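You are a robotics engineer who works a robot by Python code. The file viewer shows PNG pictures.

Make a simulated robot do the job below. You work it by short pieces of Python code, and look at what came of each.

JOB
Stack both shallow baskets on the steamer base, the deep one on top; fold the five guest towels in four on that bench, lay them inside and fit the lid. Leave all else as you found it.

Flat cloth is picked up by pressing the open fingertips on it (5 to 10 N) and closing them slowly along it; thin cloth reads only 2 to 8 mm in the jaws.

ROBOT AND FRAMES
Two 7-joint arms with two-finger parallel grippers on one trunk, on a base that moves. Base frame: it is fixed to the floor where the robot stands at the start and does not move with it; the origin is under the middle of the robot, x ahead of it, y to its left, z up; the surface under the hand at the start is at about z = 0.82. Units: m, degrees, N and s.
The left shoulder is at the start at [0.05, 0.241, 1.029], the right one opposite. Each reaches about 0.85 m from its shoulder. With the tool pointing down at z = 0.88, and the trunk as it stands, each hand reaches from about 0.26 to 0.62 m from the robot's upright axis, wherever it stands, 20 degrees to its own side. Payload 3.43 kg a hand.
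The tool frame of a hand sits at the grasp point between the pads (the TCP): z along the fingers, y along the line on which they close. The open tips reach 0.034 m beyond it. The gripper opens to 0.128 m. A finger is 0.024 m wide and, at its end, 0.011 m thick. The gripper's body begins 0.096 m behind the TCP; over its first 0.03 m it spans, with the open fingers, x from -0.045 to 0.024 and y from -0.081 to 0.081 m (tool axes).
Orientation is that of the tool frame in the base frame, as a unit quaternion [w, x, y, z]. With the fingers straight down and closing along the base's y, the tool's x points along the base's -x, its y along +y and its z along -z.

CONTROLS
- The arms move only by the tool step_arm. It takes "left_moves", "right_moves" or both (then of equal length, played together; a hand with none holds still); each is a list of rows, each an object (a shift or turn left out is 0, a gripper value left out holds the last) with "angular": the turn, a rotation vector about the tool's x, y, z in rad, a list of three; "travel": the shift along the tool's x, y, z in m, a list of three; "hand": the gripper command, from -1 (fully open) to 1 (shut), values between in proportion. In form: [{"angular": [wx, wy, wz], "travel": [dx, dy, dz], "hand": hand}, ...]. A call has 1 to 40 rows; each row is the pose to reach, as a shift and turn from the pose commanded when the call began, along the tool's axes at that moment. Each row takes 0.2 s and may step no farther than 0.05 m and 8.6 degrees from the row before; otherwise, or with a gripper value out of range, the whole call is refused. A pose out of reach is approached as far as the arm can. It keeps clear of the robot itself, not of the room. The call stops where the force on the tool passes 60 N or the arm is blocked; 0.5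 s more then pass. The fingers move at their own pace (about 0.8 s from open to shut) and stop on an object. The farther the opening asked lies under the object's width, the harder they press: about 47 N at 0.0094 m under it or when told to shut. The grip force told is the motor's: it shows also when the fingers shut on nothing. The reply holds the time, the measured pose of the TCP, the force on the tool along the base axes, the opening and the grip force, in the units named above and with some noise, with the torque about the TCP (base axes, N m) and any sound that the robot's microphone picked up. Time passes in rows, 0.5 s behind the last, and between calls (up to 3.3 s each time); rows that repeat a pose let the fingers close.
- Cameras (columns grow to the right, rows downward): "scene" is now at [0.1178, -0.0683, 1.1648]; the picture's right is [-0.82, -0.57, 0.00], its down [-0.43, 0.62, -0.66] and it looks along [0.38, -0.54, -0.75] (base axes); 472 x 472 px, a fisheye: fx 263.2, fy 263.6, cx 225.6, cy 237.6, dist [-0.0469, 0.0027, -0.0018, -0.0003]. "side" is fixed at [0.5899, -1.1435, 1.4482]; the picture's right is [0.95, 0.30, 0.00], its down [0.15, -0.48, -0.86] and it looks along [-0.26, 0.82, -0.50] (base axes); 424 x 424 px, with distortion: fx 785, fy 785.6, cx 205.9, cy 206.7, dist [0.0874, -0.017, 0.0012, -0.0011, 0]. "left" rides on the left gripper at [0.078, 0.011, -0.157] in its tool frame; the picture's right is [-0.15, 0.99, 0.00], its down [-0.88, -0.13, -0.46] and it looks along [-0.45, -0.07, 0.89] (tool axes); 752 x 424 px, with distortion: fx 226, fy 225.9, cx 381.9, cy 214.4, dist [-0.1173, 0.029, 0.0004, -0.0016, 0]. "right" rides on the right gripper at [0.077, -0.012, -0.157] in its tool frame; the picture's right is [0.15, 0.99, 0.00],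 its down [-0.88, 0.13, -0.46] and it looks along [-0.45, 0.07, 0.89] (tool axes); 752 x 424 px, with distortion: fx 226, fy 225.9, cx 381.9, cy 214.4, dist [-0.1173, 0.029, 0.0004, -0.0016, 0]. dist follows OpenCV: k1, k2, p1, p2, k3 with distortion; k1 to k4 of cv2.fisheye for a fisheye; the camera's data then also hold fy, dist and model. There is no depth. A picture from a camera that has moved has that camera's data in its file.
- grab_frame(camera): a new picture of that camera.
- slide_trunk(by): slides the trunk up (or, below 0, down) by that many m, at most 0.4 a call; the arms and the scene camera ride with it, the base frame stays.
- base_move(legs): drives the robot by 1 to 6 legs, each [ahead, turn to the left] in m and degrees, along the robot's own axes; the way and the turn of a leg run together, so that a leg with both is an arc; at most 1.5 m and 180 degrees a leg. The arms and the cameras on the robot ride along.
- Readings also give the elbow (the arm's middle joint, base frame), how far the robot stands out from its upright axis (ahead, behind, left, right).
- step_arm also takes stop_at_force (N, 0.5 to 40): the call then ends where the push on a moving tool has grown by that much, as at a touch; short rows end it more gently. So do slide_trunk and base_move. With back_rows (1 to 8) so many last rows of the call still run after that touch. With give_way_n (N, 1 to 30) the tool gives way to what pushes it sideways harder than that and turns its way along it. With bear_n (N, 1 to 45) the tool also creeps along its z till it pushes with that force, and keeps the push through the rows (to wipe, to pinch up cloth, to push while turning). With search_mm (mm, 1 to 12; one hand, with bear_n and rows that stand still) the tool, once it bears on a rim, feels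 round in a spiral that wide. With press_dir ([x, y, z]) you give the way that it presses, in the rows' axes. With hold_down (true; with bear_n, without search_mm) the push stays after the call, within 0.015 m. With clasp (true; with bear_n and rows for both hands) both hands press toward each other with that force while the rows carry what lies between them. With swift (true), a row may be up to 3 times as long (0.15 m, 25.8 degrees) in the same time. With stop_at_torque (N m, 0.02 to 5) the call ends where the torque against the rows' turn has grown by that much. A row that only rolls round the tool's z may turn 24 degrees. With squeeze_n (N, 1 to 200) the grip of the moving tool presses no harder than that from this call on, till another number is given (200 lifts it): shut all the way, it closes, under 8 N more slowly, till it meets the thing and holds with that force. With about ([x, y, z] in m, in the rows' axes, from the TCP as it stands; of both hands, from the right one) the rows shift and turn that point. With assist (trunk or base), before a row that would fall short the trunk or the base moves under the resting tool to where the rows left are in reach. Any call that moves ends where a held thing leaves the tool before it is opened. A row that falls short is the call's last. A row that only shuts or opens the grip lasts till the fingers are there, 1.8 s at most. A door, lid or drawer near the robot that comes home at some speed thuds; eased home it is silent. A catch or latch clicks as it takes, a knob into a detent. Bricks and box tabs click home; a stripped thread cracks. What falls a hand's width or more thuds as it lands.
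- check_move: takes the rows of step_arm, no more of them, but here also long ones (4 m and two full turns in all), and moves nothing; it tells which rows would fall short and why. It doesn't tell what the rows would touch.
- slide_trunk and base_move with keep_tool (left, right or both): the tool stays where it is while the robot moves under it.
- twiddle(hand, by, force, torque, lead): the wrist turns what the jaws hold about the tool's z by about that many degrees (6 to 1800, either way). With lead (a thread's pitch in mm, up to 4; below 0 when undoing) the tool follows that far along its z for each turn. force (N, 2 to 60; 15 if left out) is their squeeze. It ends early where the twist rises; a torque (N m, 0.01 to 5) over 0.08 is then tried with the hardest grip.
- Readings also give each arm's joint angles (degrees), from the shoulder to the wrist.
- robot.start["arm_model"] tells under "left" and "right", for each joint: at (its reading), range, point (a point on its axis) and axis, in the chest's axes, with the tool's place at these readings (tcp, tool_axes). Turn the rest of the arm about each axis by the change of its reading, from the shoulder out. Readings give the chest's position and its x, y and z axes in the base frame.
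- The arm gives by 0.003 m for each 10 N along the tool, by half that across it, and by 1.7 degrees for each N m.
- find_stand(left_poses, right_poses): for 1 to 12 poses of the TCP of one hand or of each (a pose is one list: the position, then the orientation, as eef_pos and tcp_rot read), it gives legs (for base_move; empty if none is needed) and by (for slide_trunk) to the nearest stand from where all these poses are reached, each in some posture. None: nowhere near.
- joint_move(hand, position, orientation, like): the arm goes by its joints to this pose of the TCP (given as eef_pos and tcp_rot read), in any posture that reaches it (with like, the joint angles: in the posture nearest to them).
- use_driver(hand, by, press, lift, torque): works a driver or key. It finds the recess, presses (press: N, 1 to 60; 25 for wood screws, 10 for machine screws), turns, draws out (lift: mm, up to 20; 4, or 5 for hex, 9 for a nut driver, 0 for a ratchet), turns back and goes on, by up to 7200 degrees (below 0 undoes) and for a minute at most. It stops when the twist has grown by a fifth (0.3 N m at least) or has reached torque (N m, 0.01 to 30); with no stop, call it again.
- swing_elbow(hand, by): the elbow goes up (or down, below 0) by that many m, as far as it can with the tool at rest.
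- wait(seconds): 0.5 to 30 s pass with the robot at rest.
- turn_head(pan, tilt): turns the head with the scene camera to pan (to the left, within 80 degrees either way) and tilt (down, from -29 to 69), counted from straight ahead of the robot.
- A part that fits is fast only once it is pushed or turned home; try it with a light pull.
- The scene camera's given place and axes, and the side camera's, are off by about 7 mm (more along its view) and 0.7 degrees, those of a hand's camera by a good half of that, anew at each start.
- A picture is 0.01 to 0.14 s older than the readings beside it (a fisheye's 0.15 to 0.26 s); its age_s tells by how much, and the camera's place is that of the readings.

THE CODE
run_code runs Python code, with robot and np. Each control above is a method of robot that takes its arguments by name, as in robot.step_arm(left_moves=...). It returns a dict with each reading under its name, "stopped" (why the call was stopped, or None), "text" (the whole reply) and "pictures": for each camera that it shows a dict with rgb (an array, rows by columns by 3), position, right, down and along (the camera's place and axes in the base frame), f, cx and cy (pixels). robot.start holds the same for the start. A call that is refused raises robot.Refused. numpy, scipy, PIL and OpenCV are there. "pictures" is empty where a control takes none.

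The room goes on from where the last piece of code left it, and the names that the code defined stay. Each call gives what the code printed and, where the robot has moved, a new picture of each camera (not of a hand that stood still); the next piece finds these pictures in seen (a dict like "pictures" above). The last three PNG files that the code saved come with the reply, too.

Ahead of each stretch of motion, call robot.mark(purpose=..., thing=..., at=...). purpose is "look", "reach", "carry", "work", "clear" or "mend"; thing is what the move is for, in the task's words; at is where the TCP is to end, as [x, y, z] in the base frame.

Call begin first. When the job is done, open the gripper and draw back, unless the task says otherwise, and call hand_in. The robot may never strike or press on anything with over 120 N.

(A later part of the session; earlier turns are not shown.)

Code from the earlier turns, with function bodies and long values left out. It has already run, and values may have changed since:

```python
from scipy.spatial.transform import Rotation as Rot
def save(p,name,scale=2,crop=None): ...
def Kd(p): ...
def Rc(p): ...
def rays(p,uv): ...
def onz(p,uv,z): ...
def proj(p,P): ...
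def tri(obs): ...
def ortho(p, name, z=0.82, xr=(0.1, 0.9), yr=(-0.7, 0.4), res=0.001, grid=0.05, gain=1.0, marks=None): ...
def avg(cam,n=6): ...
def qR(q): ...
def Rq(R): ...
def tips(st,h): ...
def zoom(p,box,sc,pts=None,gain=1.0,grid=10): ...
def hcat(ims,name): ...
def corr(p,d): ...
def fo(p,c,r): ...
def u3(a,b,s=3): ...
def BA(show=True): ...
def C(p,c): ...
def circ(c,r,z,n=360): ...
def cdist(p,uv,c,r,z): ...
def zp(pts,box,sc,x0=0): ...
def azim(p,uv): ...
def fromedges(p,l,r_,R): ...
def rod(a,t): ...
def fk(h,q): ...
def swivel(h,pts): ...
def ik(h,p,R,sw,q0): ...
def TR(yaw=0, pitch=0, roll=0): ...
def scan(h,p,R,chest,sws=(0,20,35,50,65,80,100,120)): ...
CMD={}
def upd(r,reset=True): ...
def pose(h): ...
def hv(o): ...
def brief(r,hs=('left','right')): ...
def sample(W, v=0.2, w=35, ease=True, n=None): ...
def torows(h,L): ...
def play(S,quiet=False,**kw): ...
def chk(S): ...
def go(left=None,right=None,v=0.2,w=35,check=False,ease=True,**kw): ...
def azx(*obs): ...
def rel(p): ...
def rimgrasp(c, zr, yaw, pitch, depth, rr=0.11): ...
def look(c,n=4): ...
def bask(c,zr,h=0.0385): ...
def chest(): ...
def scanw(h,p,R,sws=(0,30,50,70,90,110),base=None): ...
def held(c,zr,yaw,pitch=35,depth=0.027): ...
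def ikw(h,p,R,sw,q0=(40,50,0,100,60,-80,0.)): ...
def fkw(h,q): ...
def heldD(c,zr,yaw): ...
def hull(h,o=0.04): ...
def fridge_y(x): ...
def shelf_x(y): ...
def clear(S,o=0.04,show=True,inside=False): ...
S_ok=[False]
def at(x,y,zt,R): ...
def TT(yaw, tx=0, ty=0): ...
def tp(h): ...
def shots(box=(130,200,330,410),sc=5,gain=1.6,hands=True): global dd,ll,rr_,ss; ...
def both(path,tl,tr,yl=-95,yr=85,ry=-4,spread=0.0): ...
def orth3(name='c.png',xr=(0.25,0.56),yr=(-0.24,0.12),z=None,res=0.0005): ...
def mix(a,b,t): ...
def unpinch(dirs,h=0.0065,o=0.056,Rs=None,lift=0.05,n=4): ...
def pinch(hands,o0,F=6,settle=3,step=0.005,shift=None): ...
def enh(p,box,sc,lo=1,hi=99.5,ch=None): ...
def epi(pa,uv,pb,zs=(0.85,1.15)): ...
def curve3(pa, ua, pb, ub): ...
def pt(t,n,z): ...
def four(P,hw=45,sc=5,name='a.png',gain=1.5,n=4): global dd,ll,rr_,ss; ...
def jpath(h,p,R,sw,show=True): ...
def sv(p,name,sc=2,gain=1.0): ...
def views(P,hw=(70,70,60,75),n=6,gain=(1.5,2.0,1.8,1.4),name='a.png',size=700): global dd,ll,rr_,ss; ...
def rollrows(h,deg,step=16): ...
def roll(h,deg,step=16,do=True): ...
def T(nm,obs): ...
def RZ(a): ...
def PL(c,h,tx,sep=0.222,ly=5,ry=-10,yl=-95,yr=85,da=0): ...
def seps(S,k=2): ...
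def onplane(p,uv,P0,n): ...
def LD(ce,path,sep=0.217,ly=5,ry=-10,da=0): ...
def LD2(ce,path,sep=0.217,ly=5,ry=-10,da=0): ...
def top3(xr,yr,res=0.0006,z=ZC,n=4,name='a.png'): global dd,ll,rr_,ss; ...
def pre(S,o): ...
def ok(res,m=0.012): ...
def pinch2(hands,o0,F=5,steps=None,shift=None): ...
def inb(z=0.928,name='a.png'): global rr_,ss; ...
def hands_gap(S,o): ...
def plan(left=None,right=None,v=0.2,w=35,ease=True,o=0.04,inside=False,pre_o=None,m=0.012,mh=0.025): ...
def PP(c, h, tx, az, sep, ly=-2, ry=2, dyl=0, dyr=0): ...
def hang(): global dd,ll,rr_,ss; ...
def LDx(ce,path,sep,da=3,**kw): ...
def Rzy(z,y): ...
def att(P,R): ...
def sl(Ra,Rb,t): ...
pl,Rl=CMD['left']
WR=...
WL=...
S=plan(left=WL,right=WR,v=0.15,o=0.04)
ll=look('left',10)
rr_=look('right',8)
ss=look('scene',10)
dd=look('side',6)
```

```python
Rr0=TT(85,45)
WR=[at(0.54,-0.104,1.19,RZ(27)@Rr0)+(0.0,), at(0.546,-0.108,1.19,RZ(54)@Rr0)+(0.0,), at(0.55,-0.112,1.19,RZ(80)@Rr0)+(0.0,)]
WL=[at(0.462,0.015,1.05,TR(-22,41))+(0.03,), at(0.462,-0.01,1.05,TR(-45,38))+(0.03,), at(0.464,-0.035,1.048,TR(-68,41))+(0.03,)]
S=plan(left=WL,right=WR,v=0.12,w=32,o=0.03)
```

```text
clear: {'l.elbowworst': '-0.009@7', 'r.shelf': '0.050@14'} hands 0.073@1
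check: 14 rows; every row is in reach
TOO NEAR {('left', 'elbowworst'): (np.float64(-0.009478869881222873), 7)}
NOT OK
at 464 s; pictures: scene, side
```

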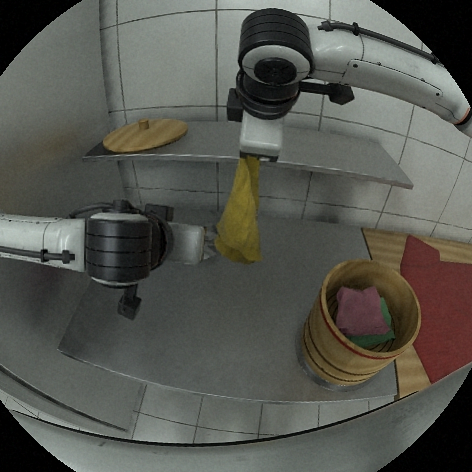

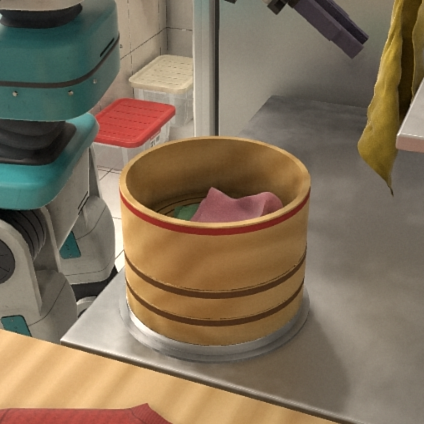

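```python
WL=[at(0.468,0.008,1.05,TR(-22,38))+(0.03,), at(0.47,-0.015,1.05,TR(-45,34))+(0.03,), at(0.468,-0.04,1.048,TR(-68,39))+(0.03,)]
S=plan(left=WL,right=WR,v=0.12,w=32,o=0.03)
if S_ok[0]:
    robot.mark(purpose='reach',thing='second corner of the yellow guest towel',at=[float(x) for x in WL[-1][0]])
    play(S)
    for i in range(2): ll=look('left',8)
    views(np.array([0.49,-0.10,1.0]),hw=(110,100,70,100),gain=(1.7,1.6,1.8,1.4))
```

```text
clear: {'l.elbowworst': '0.006@6', 'r.shelf': '0.050@14'} hands 0.071@1
check: 14 rows; every row is in reach
t 467.3 stopped: None chest [-0.0447, -0.0898, 1.2239] [-0.0446, -0.0906, 9.0]
  left [0.4607, -0.0197, 1.0746] F [0.2, 0.2, 1.2] T [0.05, 0.16, -0.15] open 0.0294 0.0 q [87.5, 32.8, -80.6, 95.2, 99.6, -60.5, -16.4] E [0.214, 0.346, 1.215]
  right [0.5446, -0.1343, 1.2149] F [1.5, -1.6, 0.3] T [0.13, -0.02, 0.46] open 0.0018 47.2 q [102.8, 43.6, -81.0, 77.9, 121.3, -71.5, -120.3] E [0.299, -0.484, 1.28]
  > left joints allow a turn about the tool's z of: [150.0, -220.0]
  > right joints allow a turn about the tool's z of: [310.0, -50.0]
  > stops so far: 1
at 468 s; pictures: scene, right, left, side, a.png
```

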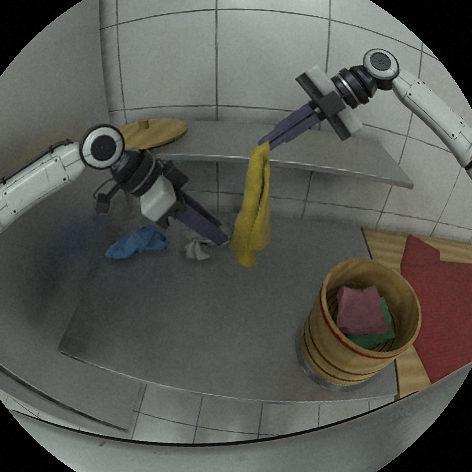

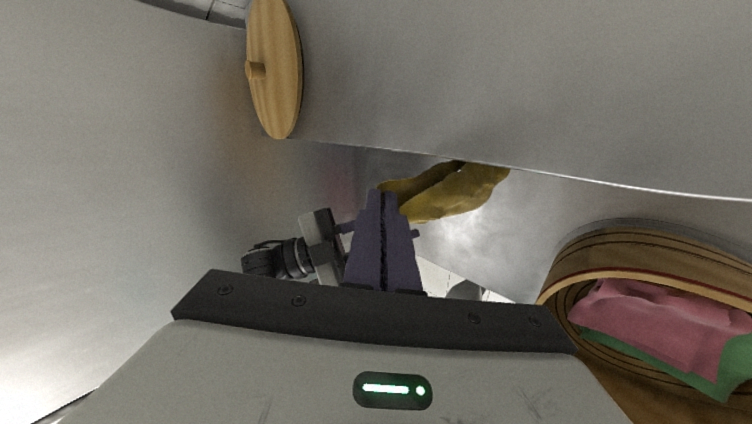

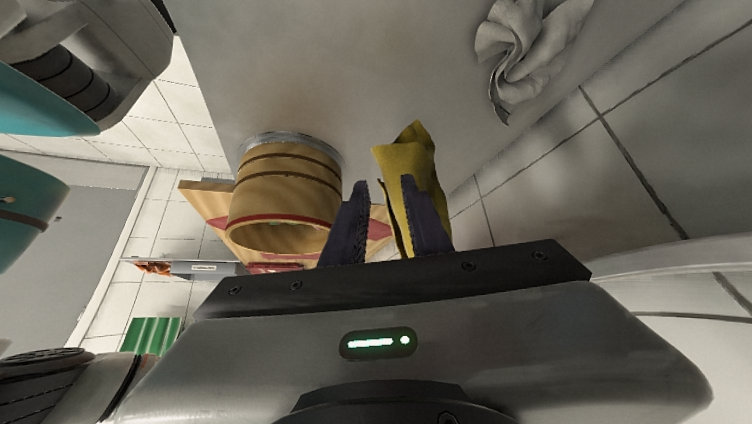

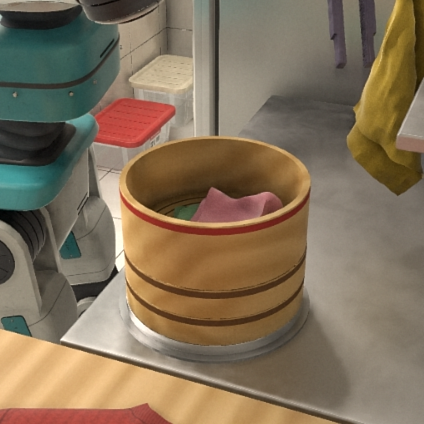

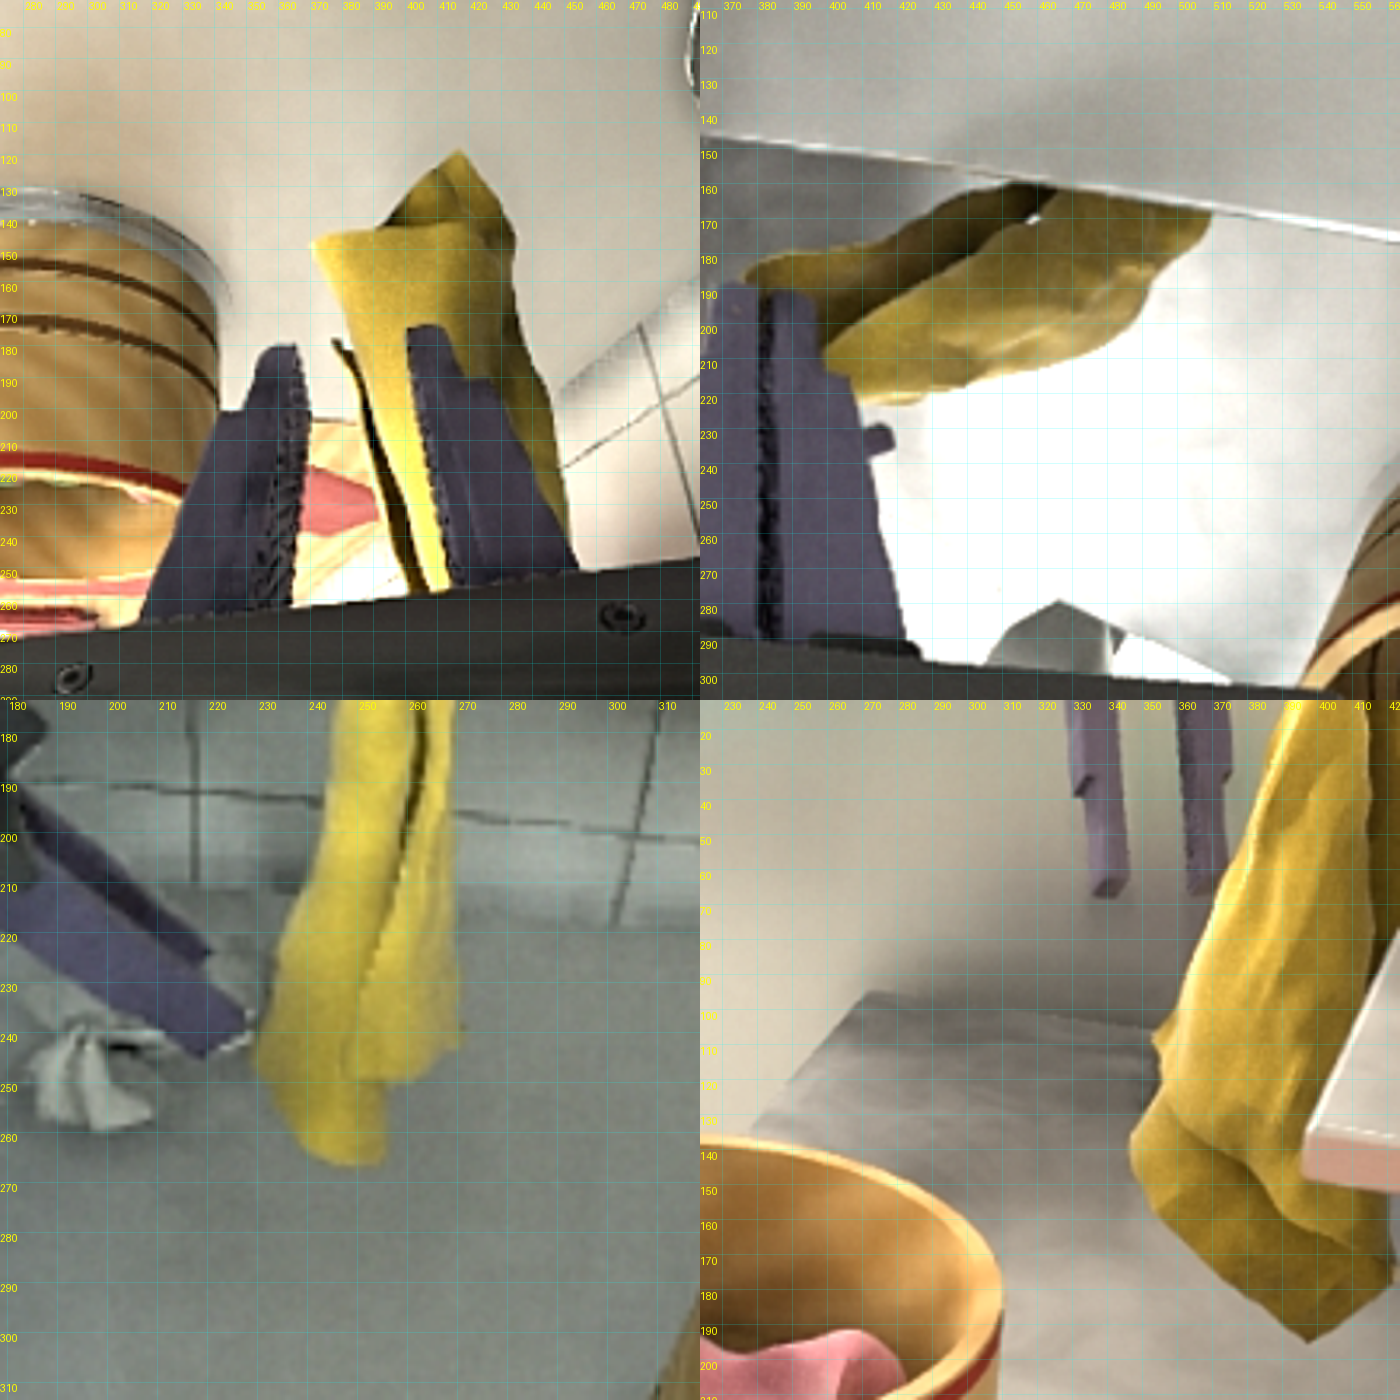

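```python
ll=look('left',12); ss=look('scene',12); dd=look('side',6)
hcat([zoom(ll,(345,110,455,265),5.6,gain=1.5),zoom(ss,(215,170,285,280),7.9,gain=1.9),zoom(dd,(335,30,424,200),5.1,gain=1.5)],'a.png')
L=T('L',[(ll,(377,178.5)),(ss,(247.5,249)),(dd,(352,108))])
T('far',[(ll,(370,147)),(dd,(346.5,140)),(ss,(250,266))])
```

```text
L [ 0.4784 -0.0938  1.0008] [0.0017 0.0021 0.0018] | ll [375.9 179.3] rr [459.8 214.5] ss [246.8 248.3] dd [352.  109.2]
far [ 0.4751 -0.0996  0.9512] [0.0042 0.0033 0.0042] | ll [369.8 150.2] rr [475.8 209.3] ss [248. 266.] dd [346.1 142.2]
at 468 s; pictures: a.png
```

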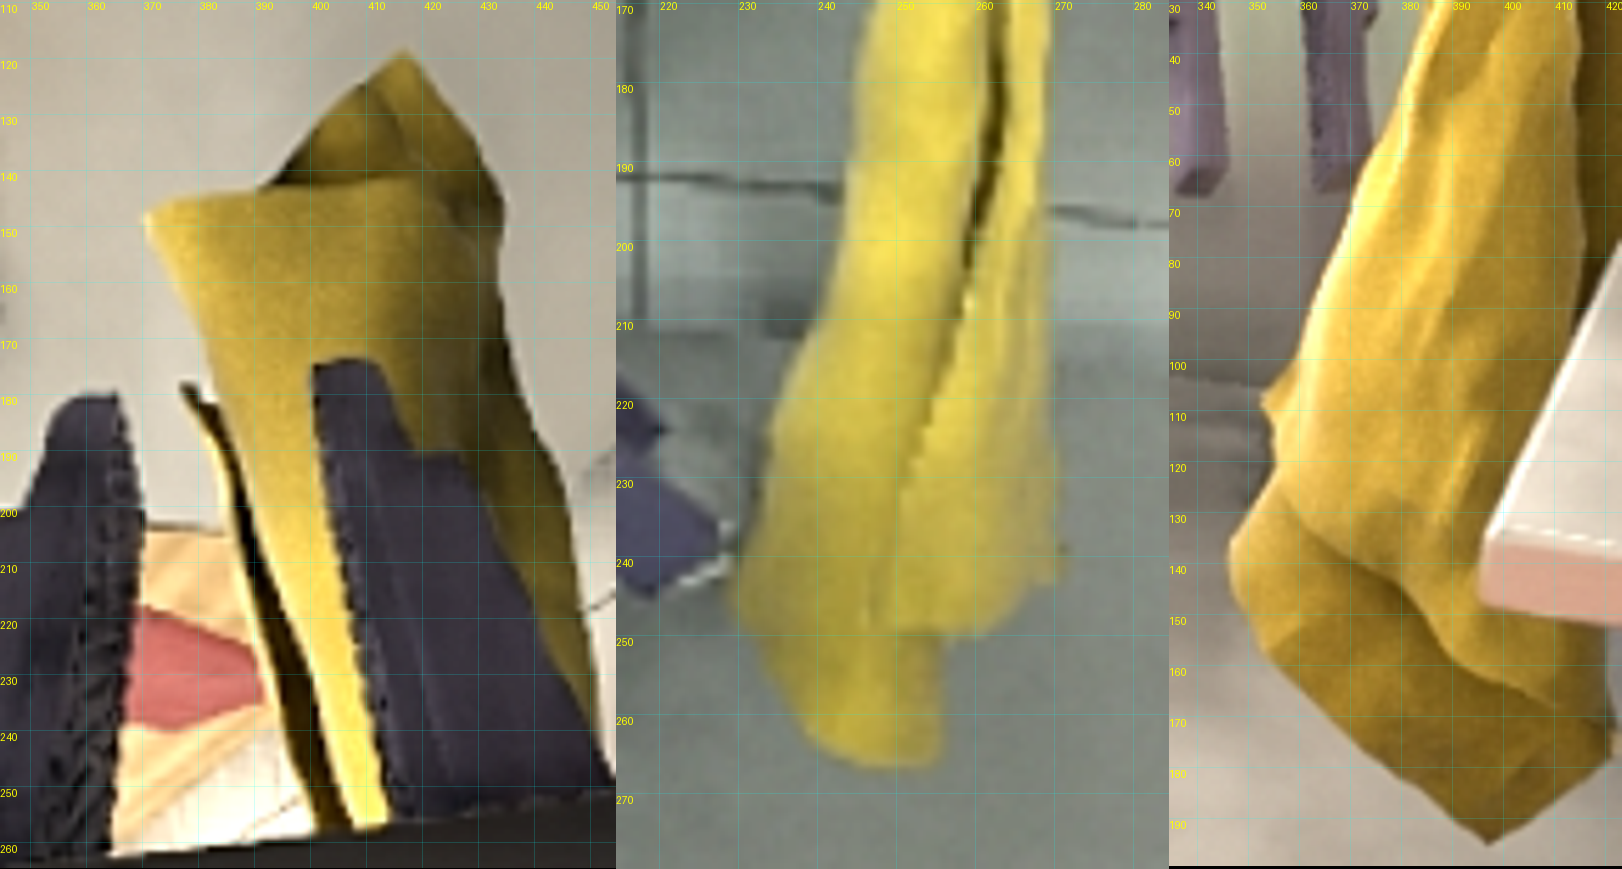

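```python
L=np.array(T('L',[(ll,(377,178.5)),(ss,(247.5,249)),(dd,(352,108))]))
L=L+np.array([-0.001,0.0,0.0])
Rg=Rzy([0.11,-0.75,-0.655],[0.94,0.3,-0.2]); X,Y,Z=Rg.T
print(Rg.round(2))
g=L+0.0205*Z-0.0125*X
WL=[att(g+0.033*X-0.02*Y-0.04*Z,Rg)+(0.03,),att(g+0.032*X-0.022*Y-0.004*Z,Rg)+(0.03,),att(g+0.030*X-0.007*Y,Rg)+(0.03,)]
S=plan(left=WL,v=0.08,o=0.03)
if S_ok[0]:
    robot.mark(purpose='reach',thing='second corner of the yellow guest towel',at=[float(x) for x in att(g,Rg)[0]])
    play(S)
    ll=look('left',12); ss=look('scene',12); dd=look('side',6)
    hcat([zoom(ll,(335,130,445,285),5.6,gain=1.5,pts=None),zoom(ss,(215,170,285,280),7.9,gain=1.9),zoom(dd,(325,30,424,200),5.1,gain=1.5)],'a.png')
    print(proj(ll,L),proj(ss,L),proj(dd,L))
```

```text
L [ 0.4784 -0.0938  1.0008] [0.0017 0.0021 0.0018] | ll [375.9 179.3] rr [459.8 214.5] ss [246.8 248.3] dd [352.  109.2]
[[-0.34  0.93  0.11]
 [ 0.59  0.3  -0.75]
 [-0.73 -0.19 -0.65]]
clear: {'l.elbowworst': '0.009@2'} hands 0.129@1
check: 8 rows; every row is in reach
t 469.9 stopped: None chest [-0.0445, -0.0898, 1.2243] [-0.0446, -0.0906, 9.0]
  left [0.4638, -0.0756, 0.9978] F [-0.6, -0.6, -0.5] T [0.06, -0.02, 0.07] open 0.0294 0.1 q [73.7, 25.7, -79.2, 84.2, 107.2, -52.7, -29.2] E [0.226, 0.313, 1.147]
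  > left joints allow a turn about the tool's z of: [140.0, -230.0]
  > stops so far: 1
[[394.8492988 216.2202841]] [[246.74698813 248.8036287 ]] [[351.33053775 109.15655304]]
at 471 s; pictures: scene, left, side, a.png
```

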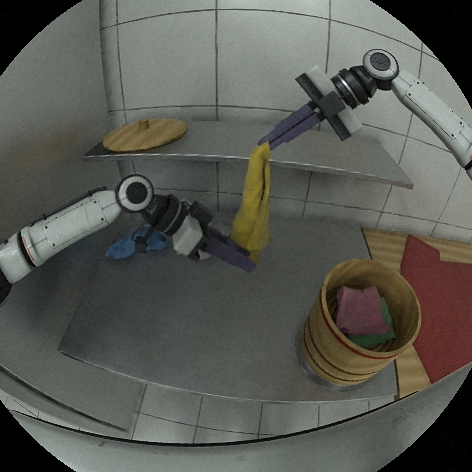

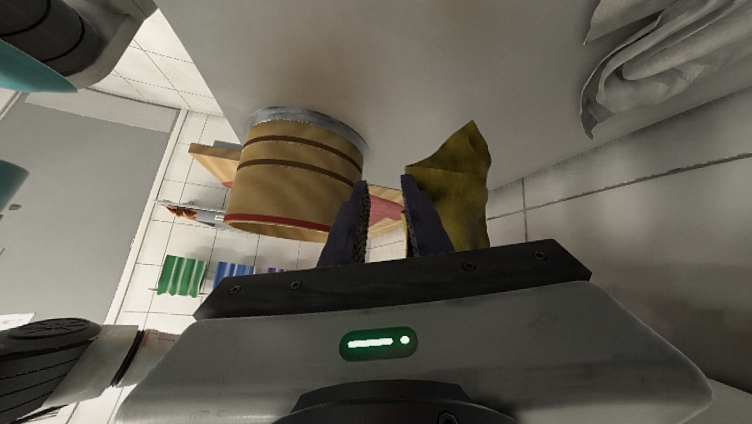

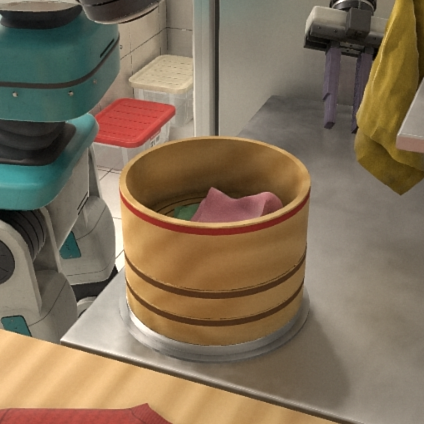

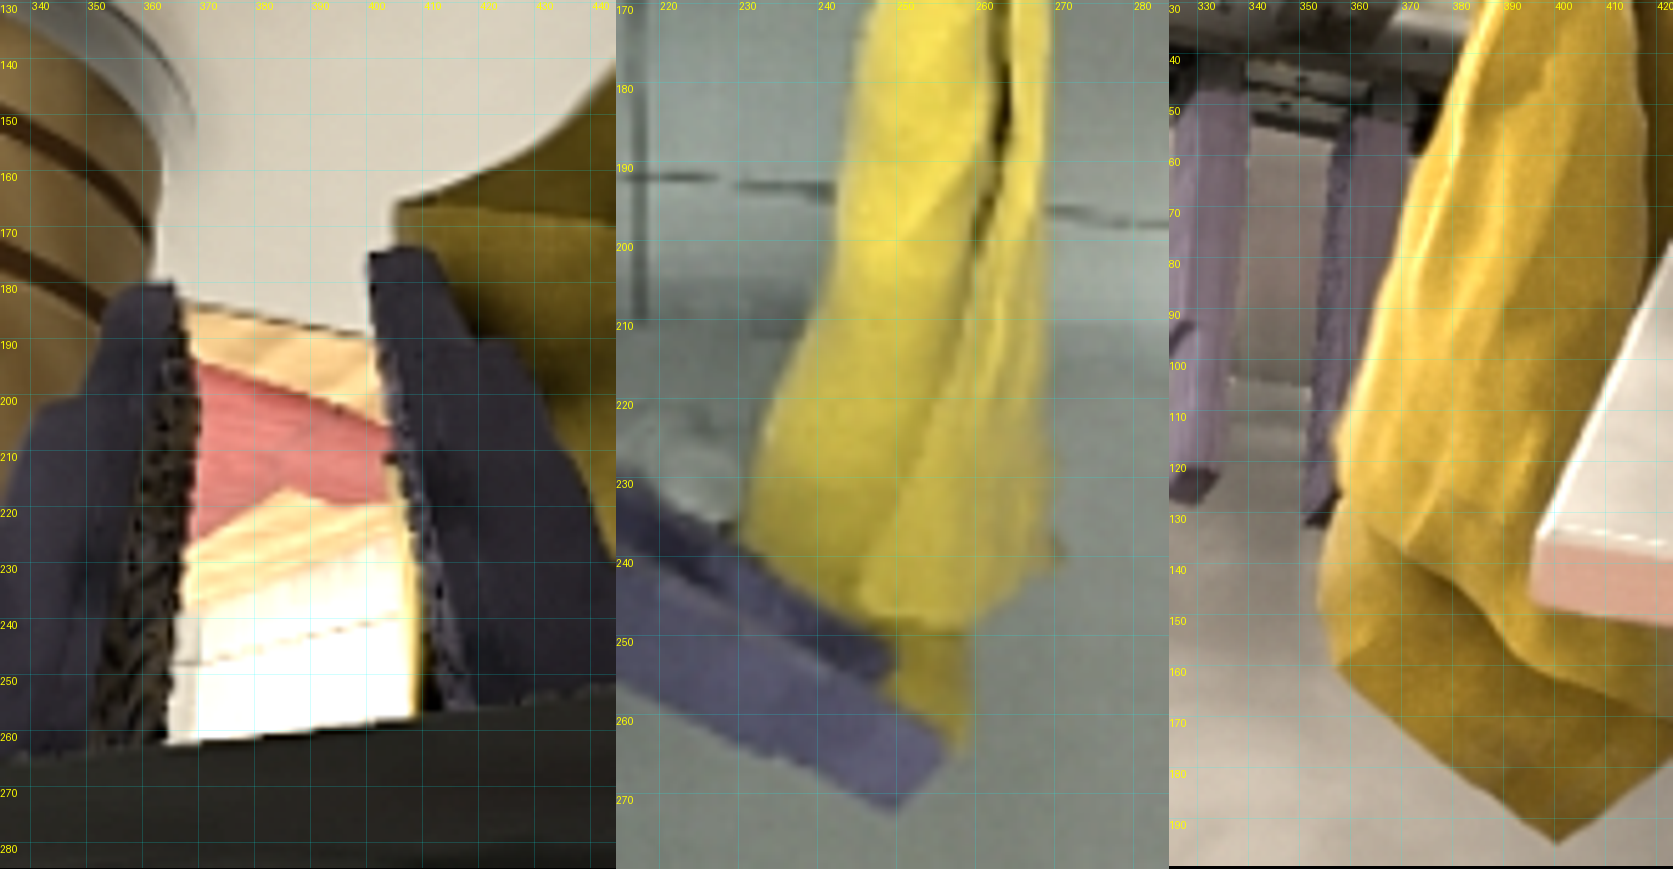

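```python
L2=np.array(T('L',[(ll,(403,211)),(ss,(245.5,247.5)),(dd,(356.3,116))]))
pl,Rl=pose('left')[:2]
print('in tool (rel tips)',(Rl.T@(L2-tp('left'))).round(4))
r=curve3(ll,[(403,211),(406,220),(408,232),(409,245),(408.5,257)],dd,[(356.3,116),(358,110),(361,98),(366,82),(372,66),(380,48)])
for q in r: print((Rl.T@(q[:3]-tp('left'))).round(4),q[3])
hcat([zoom(ll,(380,190,430,262),12,gain=1.3),zoom(dd,(335,80,385,152),12,gain=1.5)],'a.png')
```

```text
L [ 0.4856 -0.0933  0.9939] [0.0018 0.0025 0.0026] | ll [404.6 209.7] rr [461.8 209.2] ss [246.3 248.4] dd [356.7 114.1]
in tool (rel tips) [-0.0152  0.0157 -0.016 ]
[-0.0185  0.0143 -0.0115] 0.0
[-0.0219  0.0157 -0.0227] 0.0
[-0.0281  0.0158 -0.0323] 0.0
[-0.0367  0.0153 -0.0389] 0.0
[-0.0473  0.0136 -0.0412] 0.0
at 471 s; pictures: a.png
```

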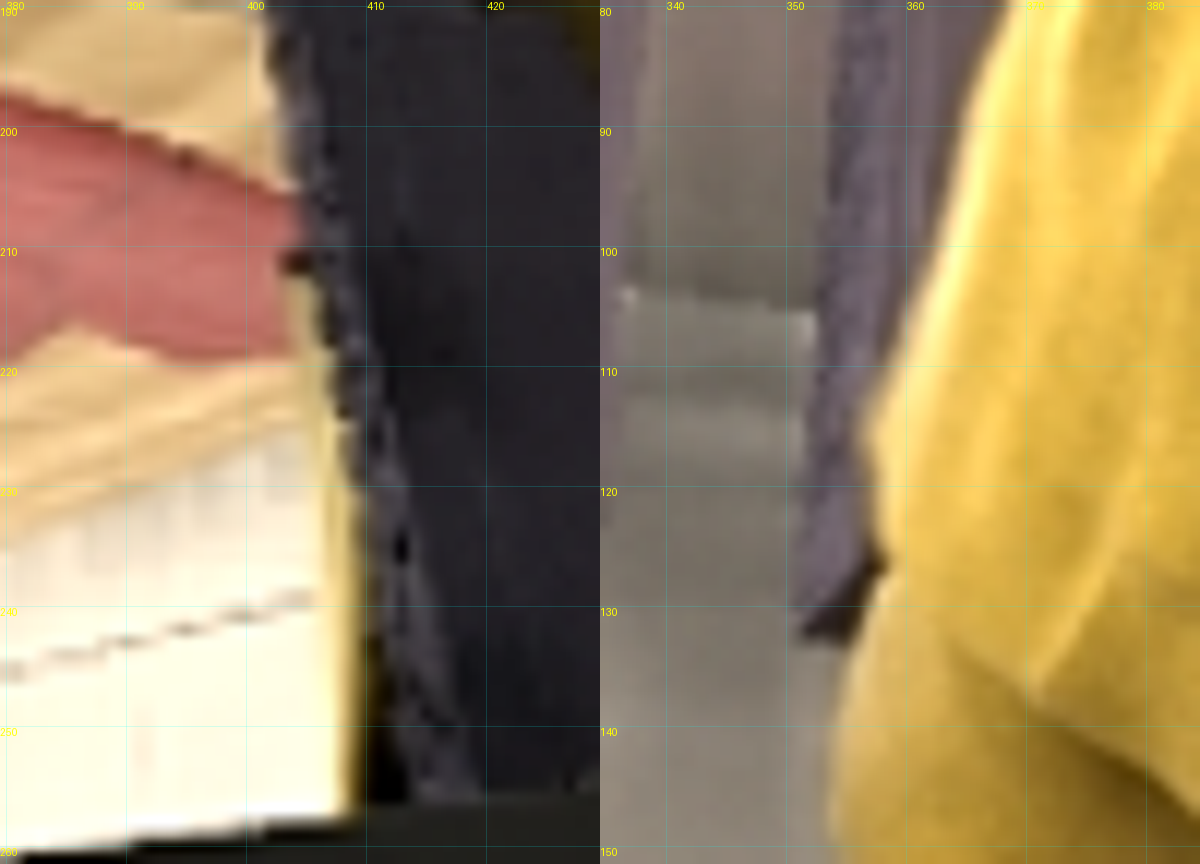

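```python
Rg2=Rg@Rot.from_rotvec([-np.radians(10),0,0]).as_matrix()
print(Rg2.round(2))
X,Y,Z=Rg2.T
t0=tp('left')
WL=[att(t0+0.004*X+0.013*Y-0.002*Z,Rg2)+(0.03,)]
S=plan(left=WL,v=0.05,o=0.03)
if S_ok[0]:
    play(S)
    ll=look('left',12); ss=look('scene',12); dd=look('side',6)
    hcat([zoom(ll,(345,160,435,265),8,gain=1.3,pts=None),zoom(ss,(220,195,285,280),9.9,gain=1.9),zoom(dd,(330,60,400,165),8,gain=1.5)],'a.png')
```

```text
[[-0.34  0.9   0.27]
 [ 0.59  0.43 -0.68]
 [-0.73 -0.08 -0.68]]
clear: {'l.elbowworst': '0.029@3'} hands 0.139@1
check: 3 rows; every row is in reach
t 472.5 stopped: None chest [-0.0445, -0.0899, 1.2243] [-0.0446, -0.0906, 9.0]
  left [0.4686, -0.0675, 0.995] F [-0.7, -0.3, 0.1] T [0.02, -0.02, -0.06] open 0.0294 0.1 q [76.9, 29.3, -84.9, 93.5, 93.2, -43.8, -13.7] E [0.219, 0.33, 1.163]
  > left joints allow a turn about the tool's z of: [150.0, -220.0]
  > stops so far: 1
at 473 s; pictures: scene, left, side, a.png
```

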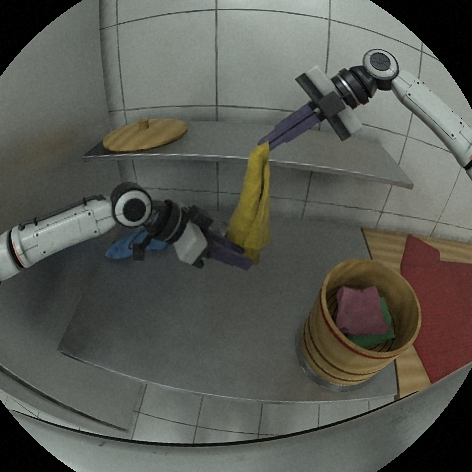

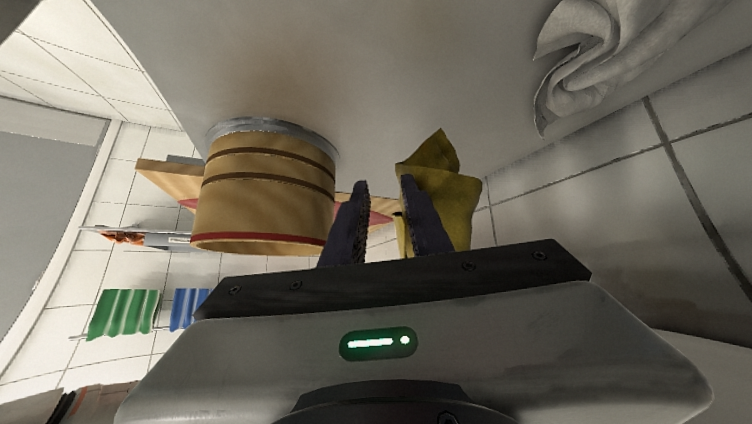

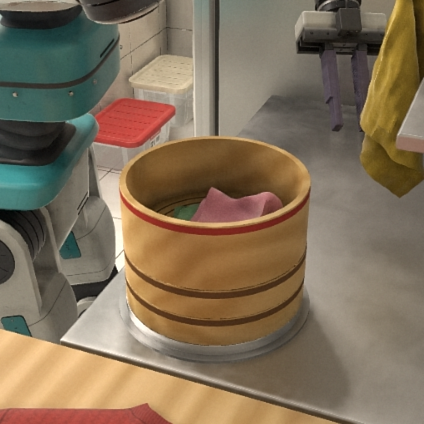

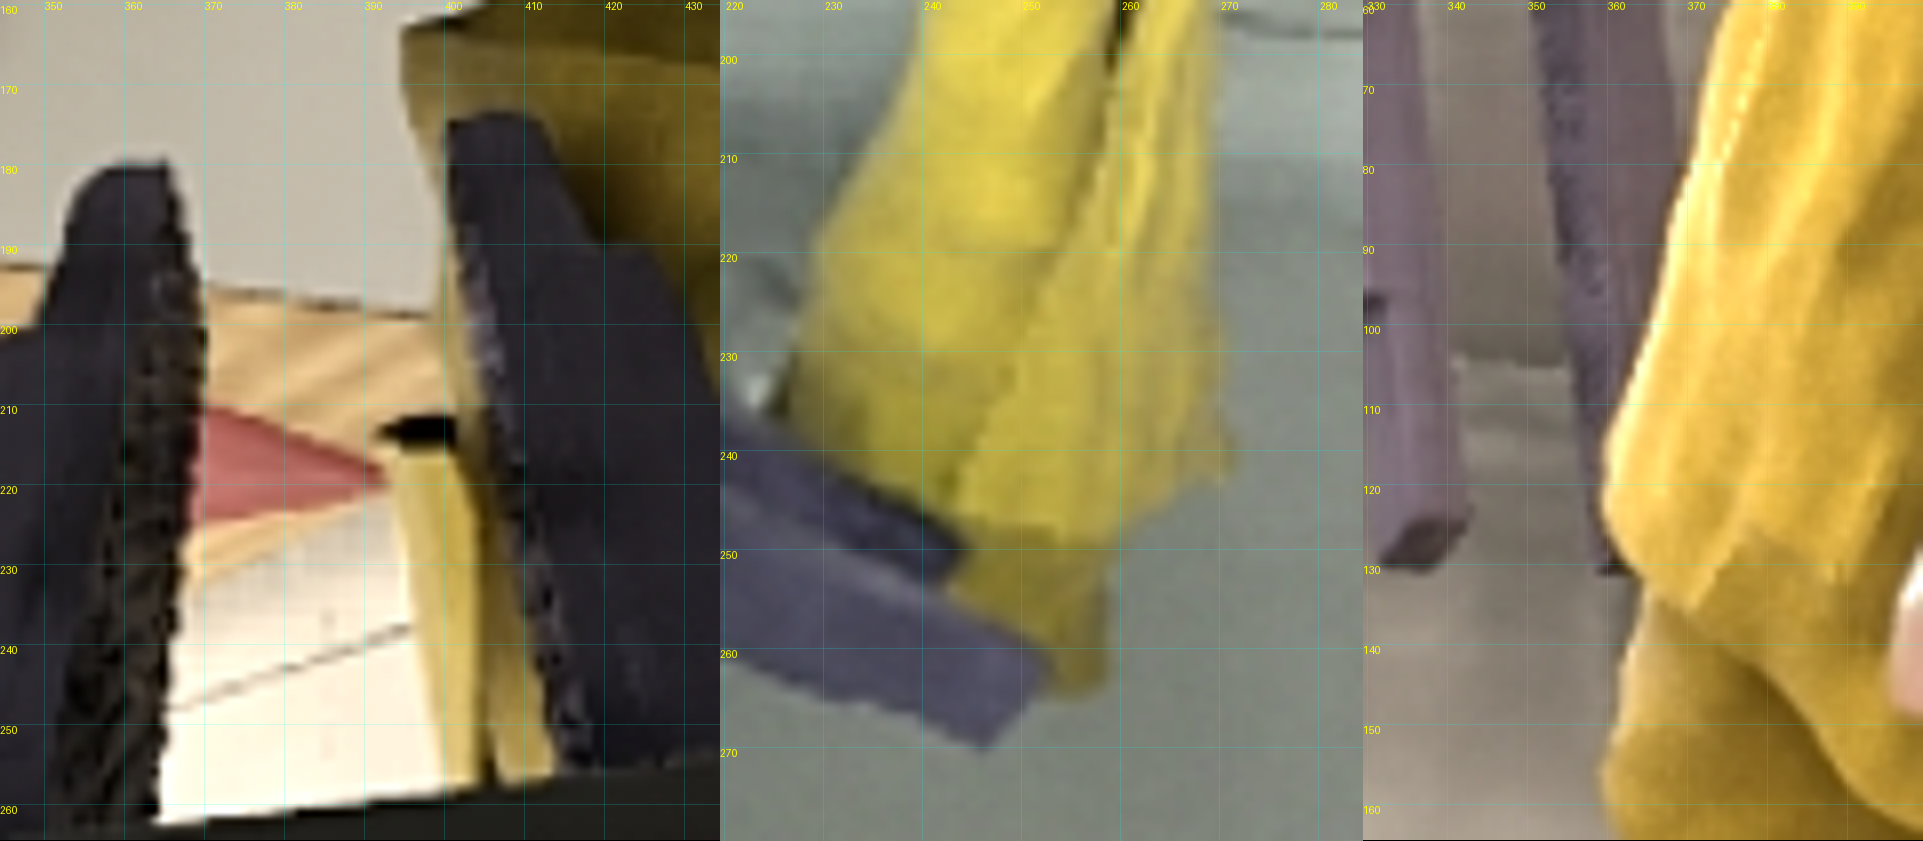

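```python
L3=np.array(T('L',[(ll,(401,214)),(ss,(243.5,246.5))]))
pl,Rl=pose('left')[:2]
q=Rl.T@(L3-tp('left')); print(q.round(4))
X,Y,Z=Rg2.T
t0=tp('left')
dx=np.clip(q[0]-0.0115,-0.04,-0.02); dz=np.clip(q[2]+0.021,-0.005,0.02)
print(dx,dz)
WL=[att(t0+0.5*dx*X+0.003*Y+0.25*dz*Z,Rg2)+(0.03,),att(t0+dx*X+0.003*Y+dz*Z,Rg2)+(0.03,)]
S=plan(left=WL,v=0.05,o=0.03)
if S_ok[0]:
    play(S)
    ll=look('left',12); ss=look('scene',12); dd=look('side',6)
    hcat([zoom(ll,(345,140,435,265),6.7,gain=1.3,pts=None),zoom(ss,(220,195,285,280),9.9,gain=1.9),zoom(dd,(330,60,400,165),8,gain=1.5)],'a.png')
```

```text
L [ 0.4909 -0.0872  0.9948] [0.0007 0.0007] | ll [400.4 213.4] rr [458.4 205.6] ss [243.5 246.1] dd [361.1 112.3]
[-0.0192  0.0117 -0.0145]
-0.030684043990638878 0.00646629046060164
clear: {'l.elbowworst': '0.031@1'} hands 0.113@5
check: 5 rows; every row is in reach
t 473.8 stopped: None chest [-0.0445, -0.0898, 1.2243] [-0.0446, -0.0906, 9.0]
  left [0.4834, -0.0885, 1.0127] F [-0.4, 1.0, 0.1] T [-0.01, 0.09, -0.12] open 0.0294 0.0 q [78.7, 24.7, -83.8, 89.1, 94.0, -45.7, -13.2] E [0.234, 0.309, 1.17]
  > left joints allow a turn about the tool's z of: [160.0, -220.0]
  > stops so far: 1
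at 474 s; pictures: scene, left, side, a.png
```

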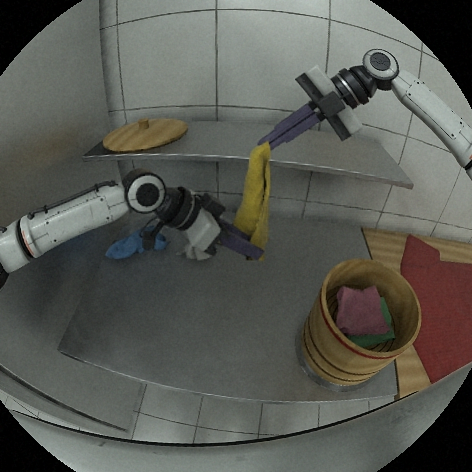

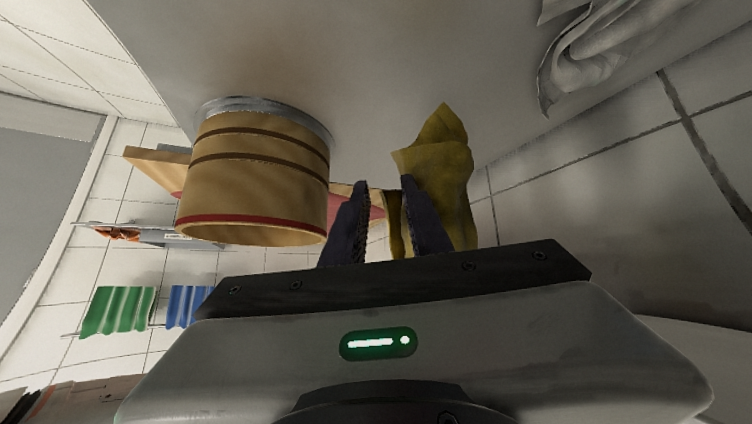

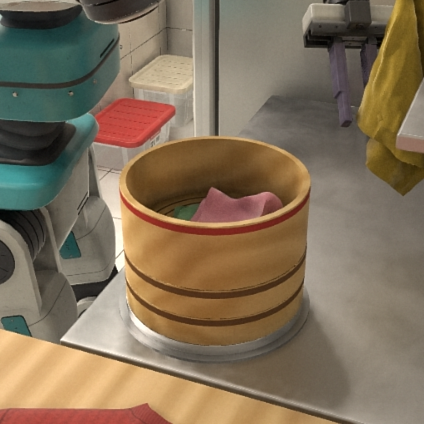

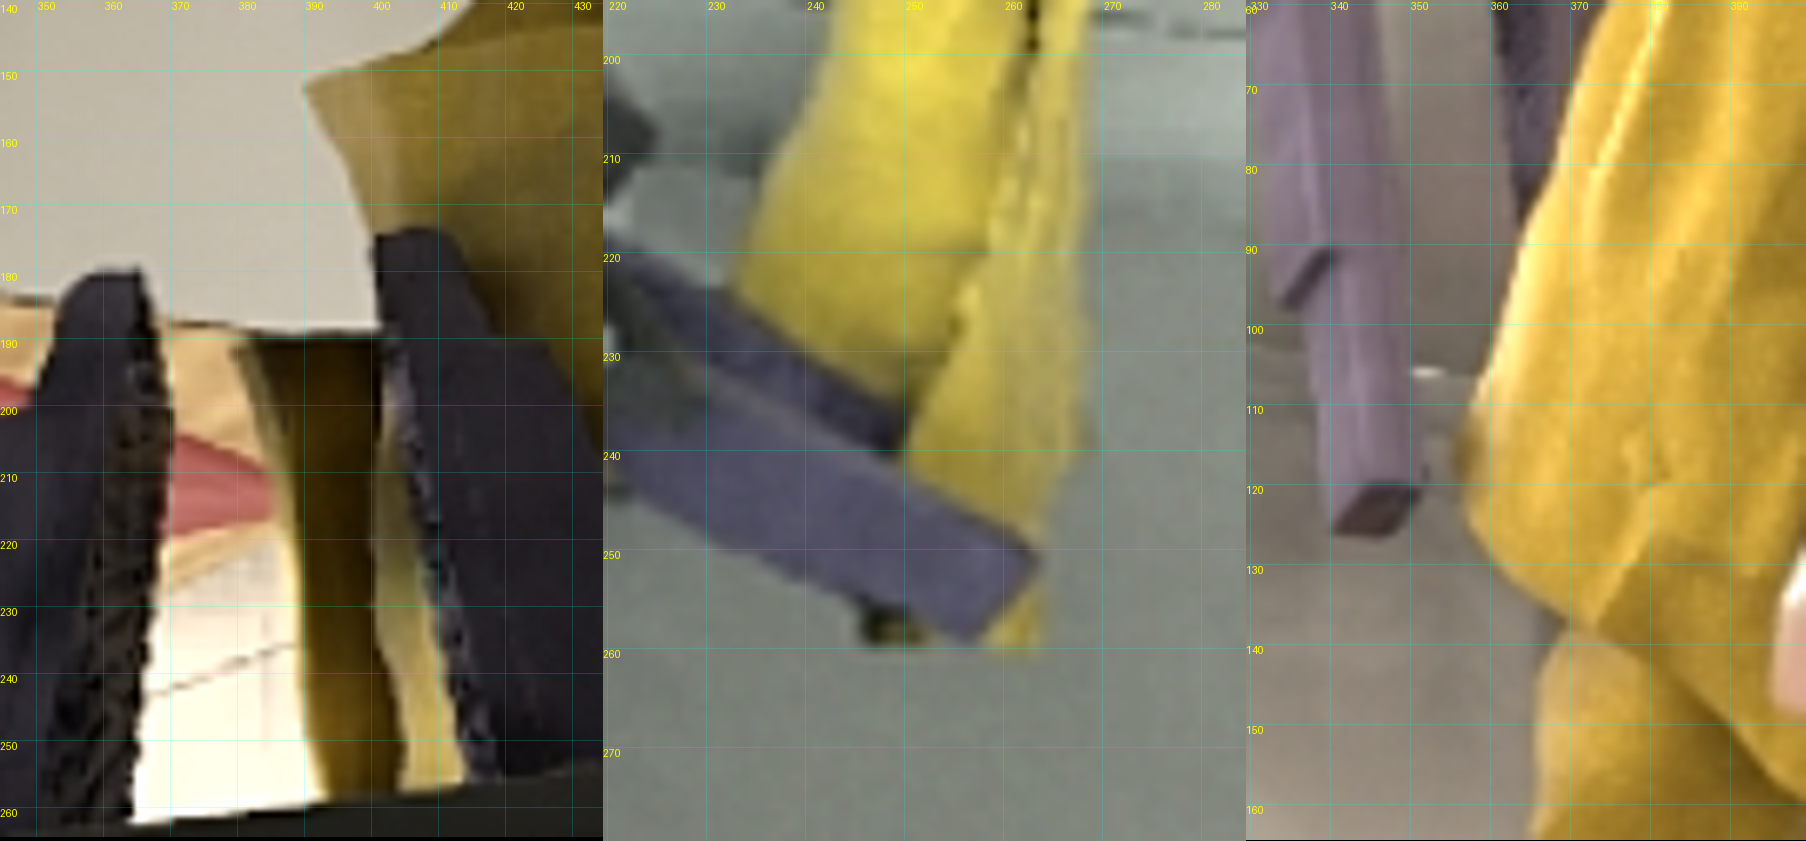

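```python
pl,Rl=pose('left')[:2]
L4=np.array(T('L',[(ll,(379,191)),(ss,(246.8,248))]))
q=Rl.T@(L4-tp('left')); print(q.round(4))
r=curve3(ll,[(379,191),(384,203),(388,215),(390,230),(391,245)],ss,[(244,254),(247,247),(250,241),(254,231),(258,220),(261,205)])
for q_ in r: print((Rl.T@(q_[:3]-tp('left'))).round(4),q_[3])
```

```text
L [ 0.4814 -0.094   0.9989] [0.0002 0.0002] | ll [379.2 191.2] rr [460.6 212.5] ss [246.8 248.1] dd [354.  110.8]
[ 0.0075 -0.003  -0.0214]
[ 0.0079 -0.0031 -0.022 ] 0.0
[-0.0025 -0.0006 -0.0234] 0.0
[-0.013   0.0013 -0.0256] 0.0001
[-0.0247  0.0013 -0.0306] 0.0001
[-0.0357  0.0004 -0.0365] 0.0001
at 474 s; pictures: none, as the robot has not moved
```

```python
pl,Rl=CMD['left']
pl2=pl-0.002*Rl[:,0]-0.002*Rl[:,1]
play({'left':[(pl2,Rl,0.0)]*3})
KW=dict(ly=5,ry=-10)
fl,fr=PL([0.335,-0.02],0.262,10,sep=0.222,da=3,**KW)
print(fl,fr)
Rr=CMD['right'][1]
WL=[at(0.475,-0.055,1.015,sl(Rl,fl[1],0.25))+(0.0,),at(0.425,0.025,1.055,sl(Rl,fl[1],0.65))+(0.0,),tuple(fl[:2])+(0.0,)]
WR=[at(0.515,-0.122,1.18,sl(Rr,fr[1],0.3))+(0.0,),at(0.43,-0.135,1.135,sl(Rr,fr[1],0.68))+(0.0,),tuple(fr[:2])+(0.0,)]
S=plan(left=WL,right=WR,v=0.17,w=38,o=0.004)
print(seps(S,1))
```

```text
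t 474.7 stopped: None chest [-0.0445, -0.0897, 1.2243] [-0.0446, -0.0906, 9.0]
  left [0.4823, -0.0904, 1.0137] F [0.7, 0.5, -0.3] T [0.0, 0.11, -0.17] open 0.0018 46.4 q [78.9, 24.5, -83.9, 89.4, 93.7, -45.7, -12.6] E [0.235, 0.308, 1.17]
  > left_mean force: [0.47, 0.47, -0.17]
  > right_mean force: [2.4, -0.92, 0.3]
  > left joints allow a turn about the tool's z of: [160.0, -220.0]
  > stops so far: 1
(array([0.33329372, 0.08797906, 1.11305474]), array([[ 0.02678295,  0.98448241,  0.17342741],
       [ 0.99533256, -0.04235371,  0.08671371],
       [ 0.09271341,  0.1702955 , -0.98102175]])) (array([ 0.3249357 , -0.12505327,  1.11266955]), array([[-0.04951511, -0.9837175 ,  0.17276612],
       [-0.98477521,  0.01922617, -0.17276612],
       [ 0.16663143, -0.17869033, -0.9696926 ]]))
clear: {'l.elbowworst': '0.009@13', 'r.shelf': '0.053@1'} hands 0.051@13
check: 13 rows; every row is in reach
[0.204, 0.197, 0.191, 0.186, 0.182, 0.177, 0.175, 0.178, 0.185, 0.194, 0.203, 0.214, 0.219]
None
at 475 s; pictures: scene, left, side
```

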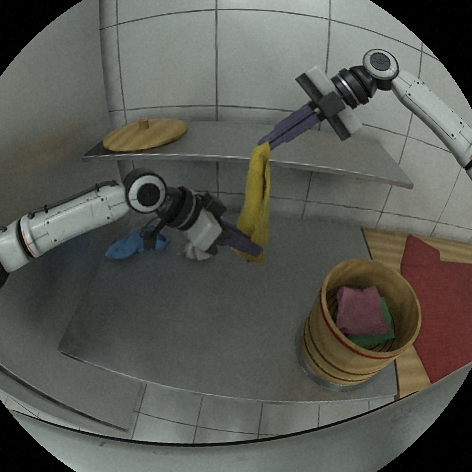

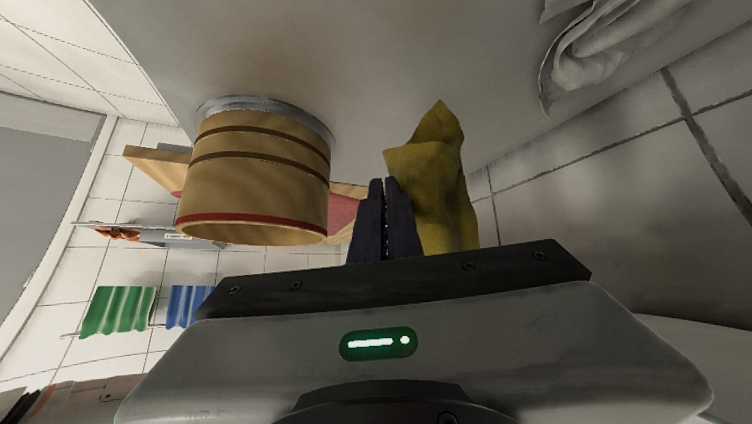

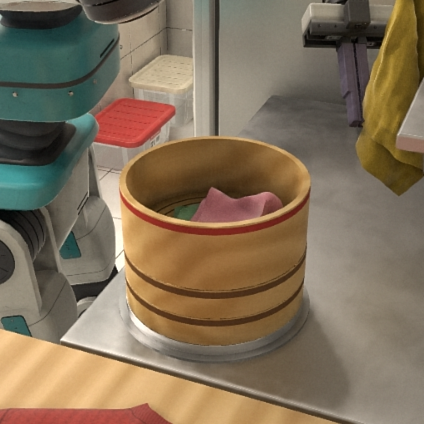

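```python
if S_ok[0]:
    robot.mark(purpose='work',thing='yellow guest towel',at=[float(x) for x in (fl[0]+fr[0])/2])
    play(S)
    for i in range(2): ll=look('left',8)
    hang()
```

```text
t 478.1 stopped: None chest [-0.0446, -0.0898, 1.2243] [-0.0446, -0.0906, 9.0]
  left [0.3347, 0.0885, 1.1134] F [-1.3, -1.6, -0.8] T [0.29, -0.23, 0.03] open 0.0018 47.1 q [111.2, 34.2, -89.8, 115.6, 100.3, -95.3, -19.3] E [0.192, 0.349, 1.321]
  right [0.3241, -0.1249, 1.1125] F [-0.1, -0.2, -1.2] T [-0.03, -0.28, 0.09] open 0.0018 47.0 q [125.7, 21.6, -102.6, 115.7, 112.0, -89.3, 8.5] E [0.295, -0.379, 1.393]
  > left joints allow a turn about the tool's z of: [150.0, -220.0]
  > right joints allow a turn about the tool's z of: [200.0, -180.0]
  > stops so far: 1
at 480 s; pictures: scene, right, left, side, a.png, b.png
```

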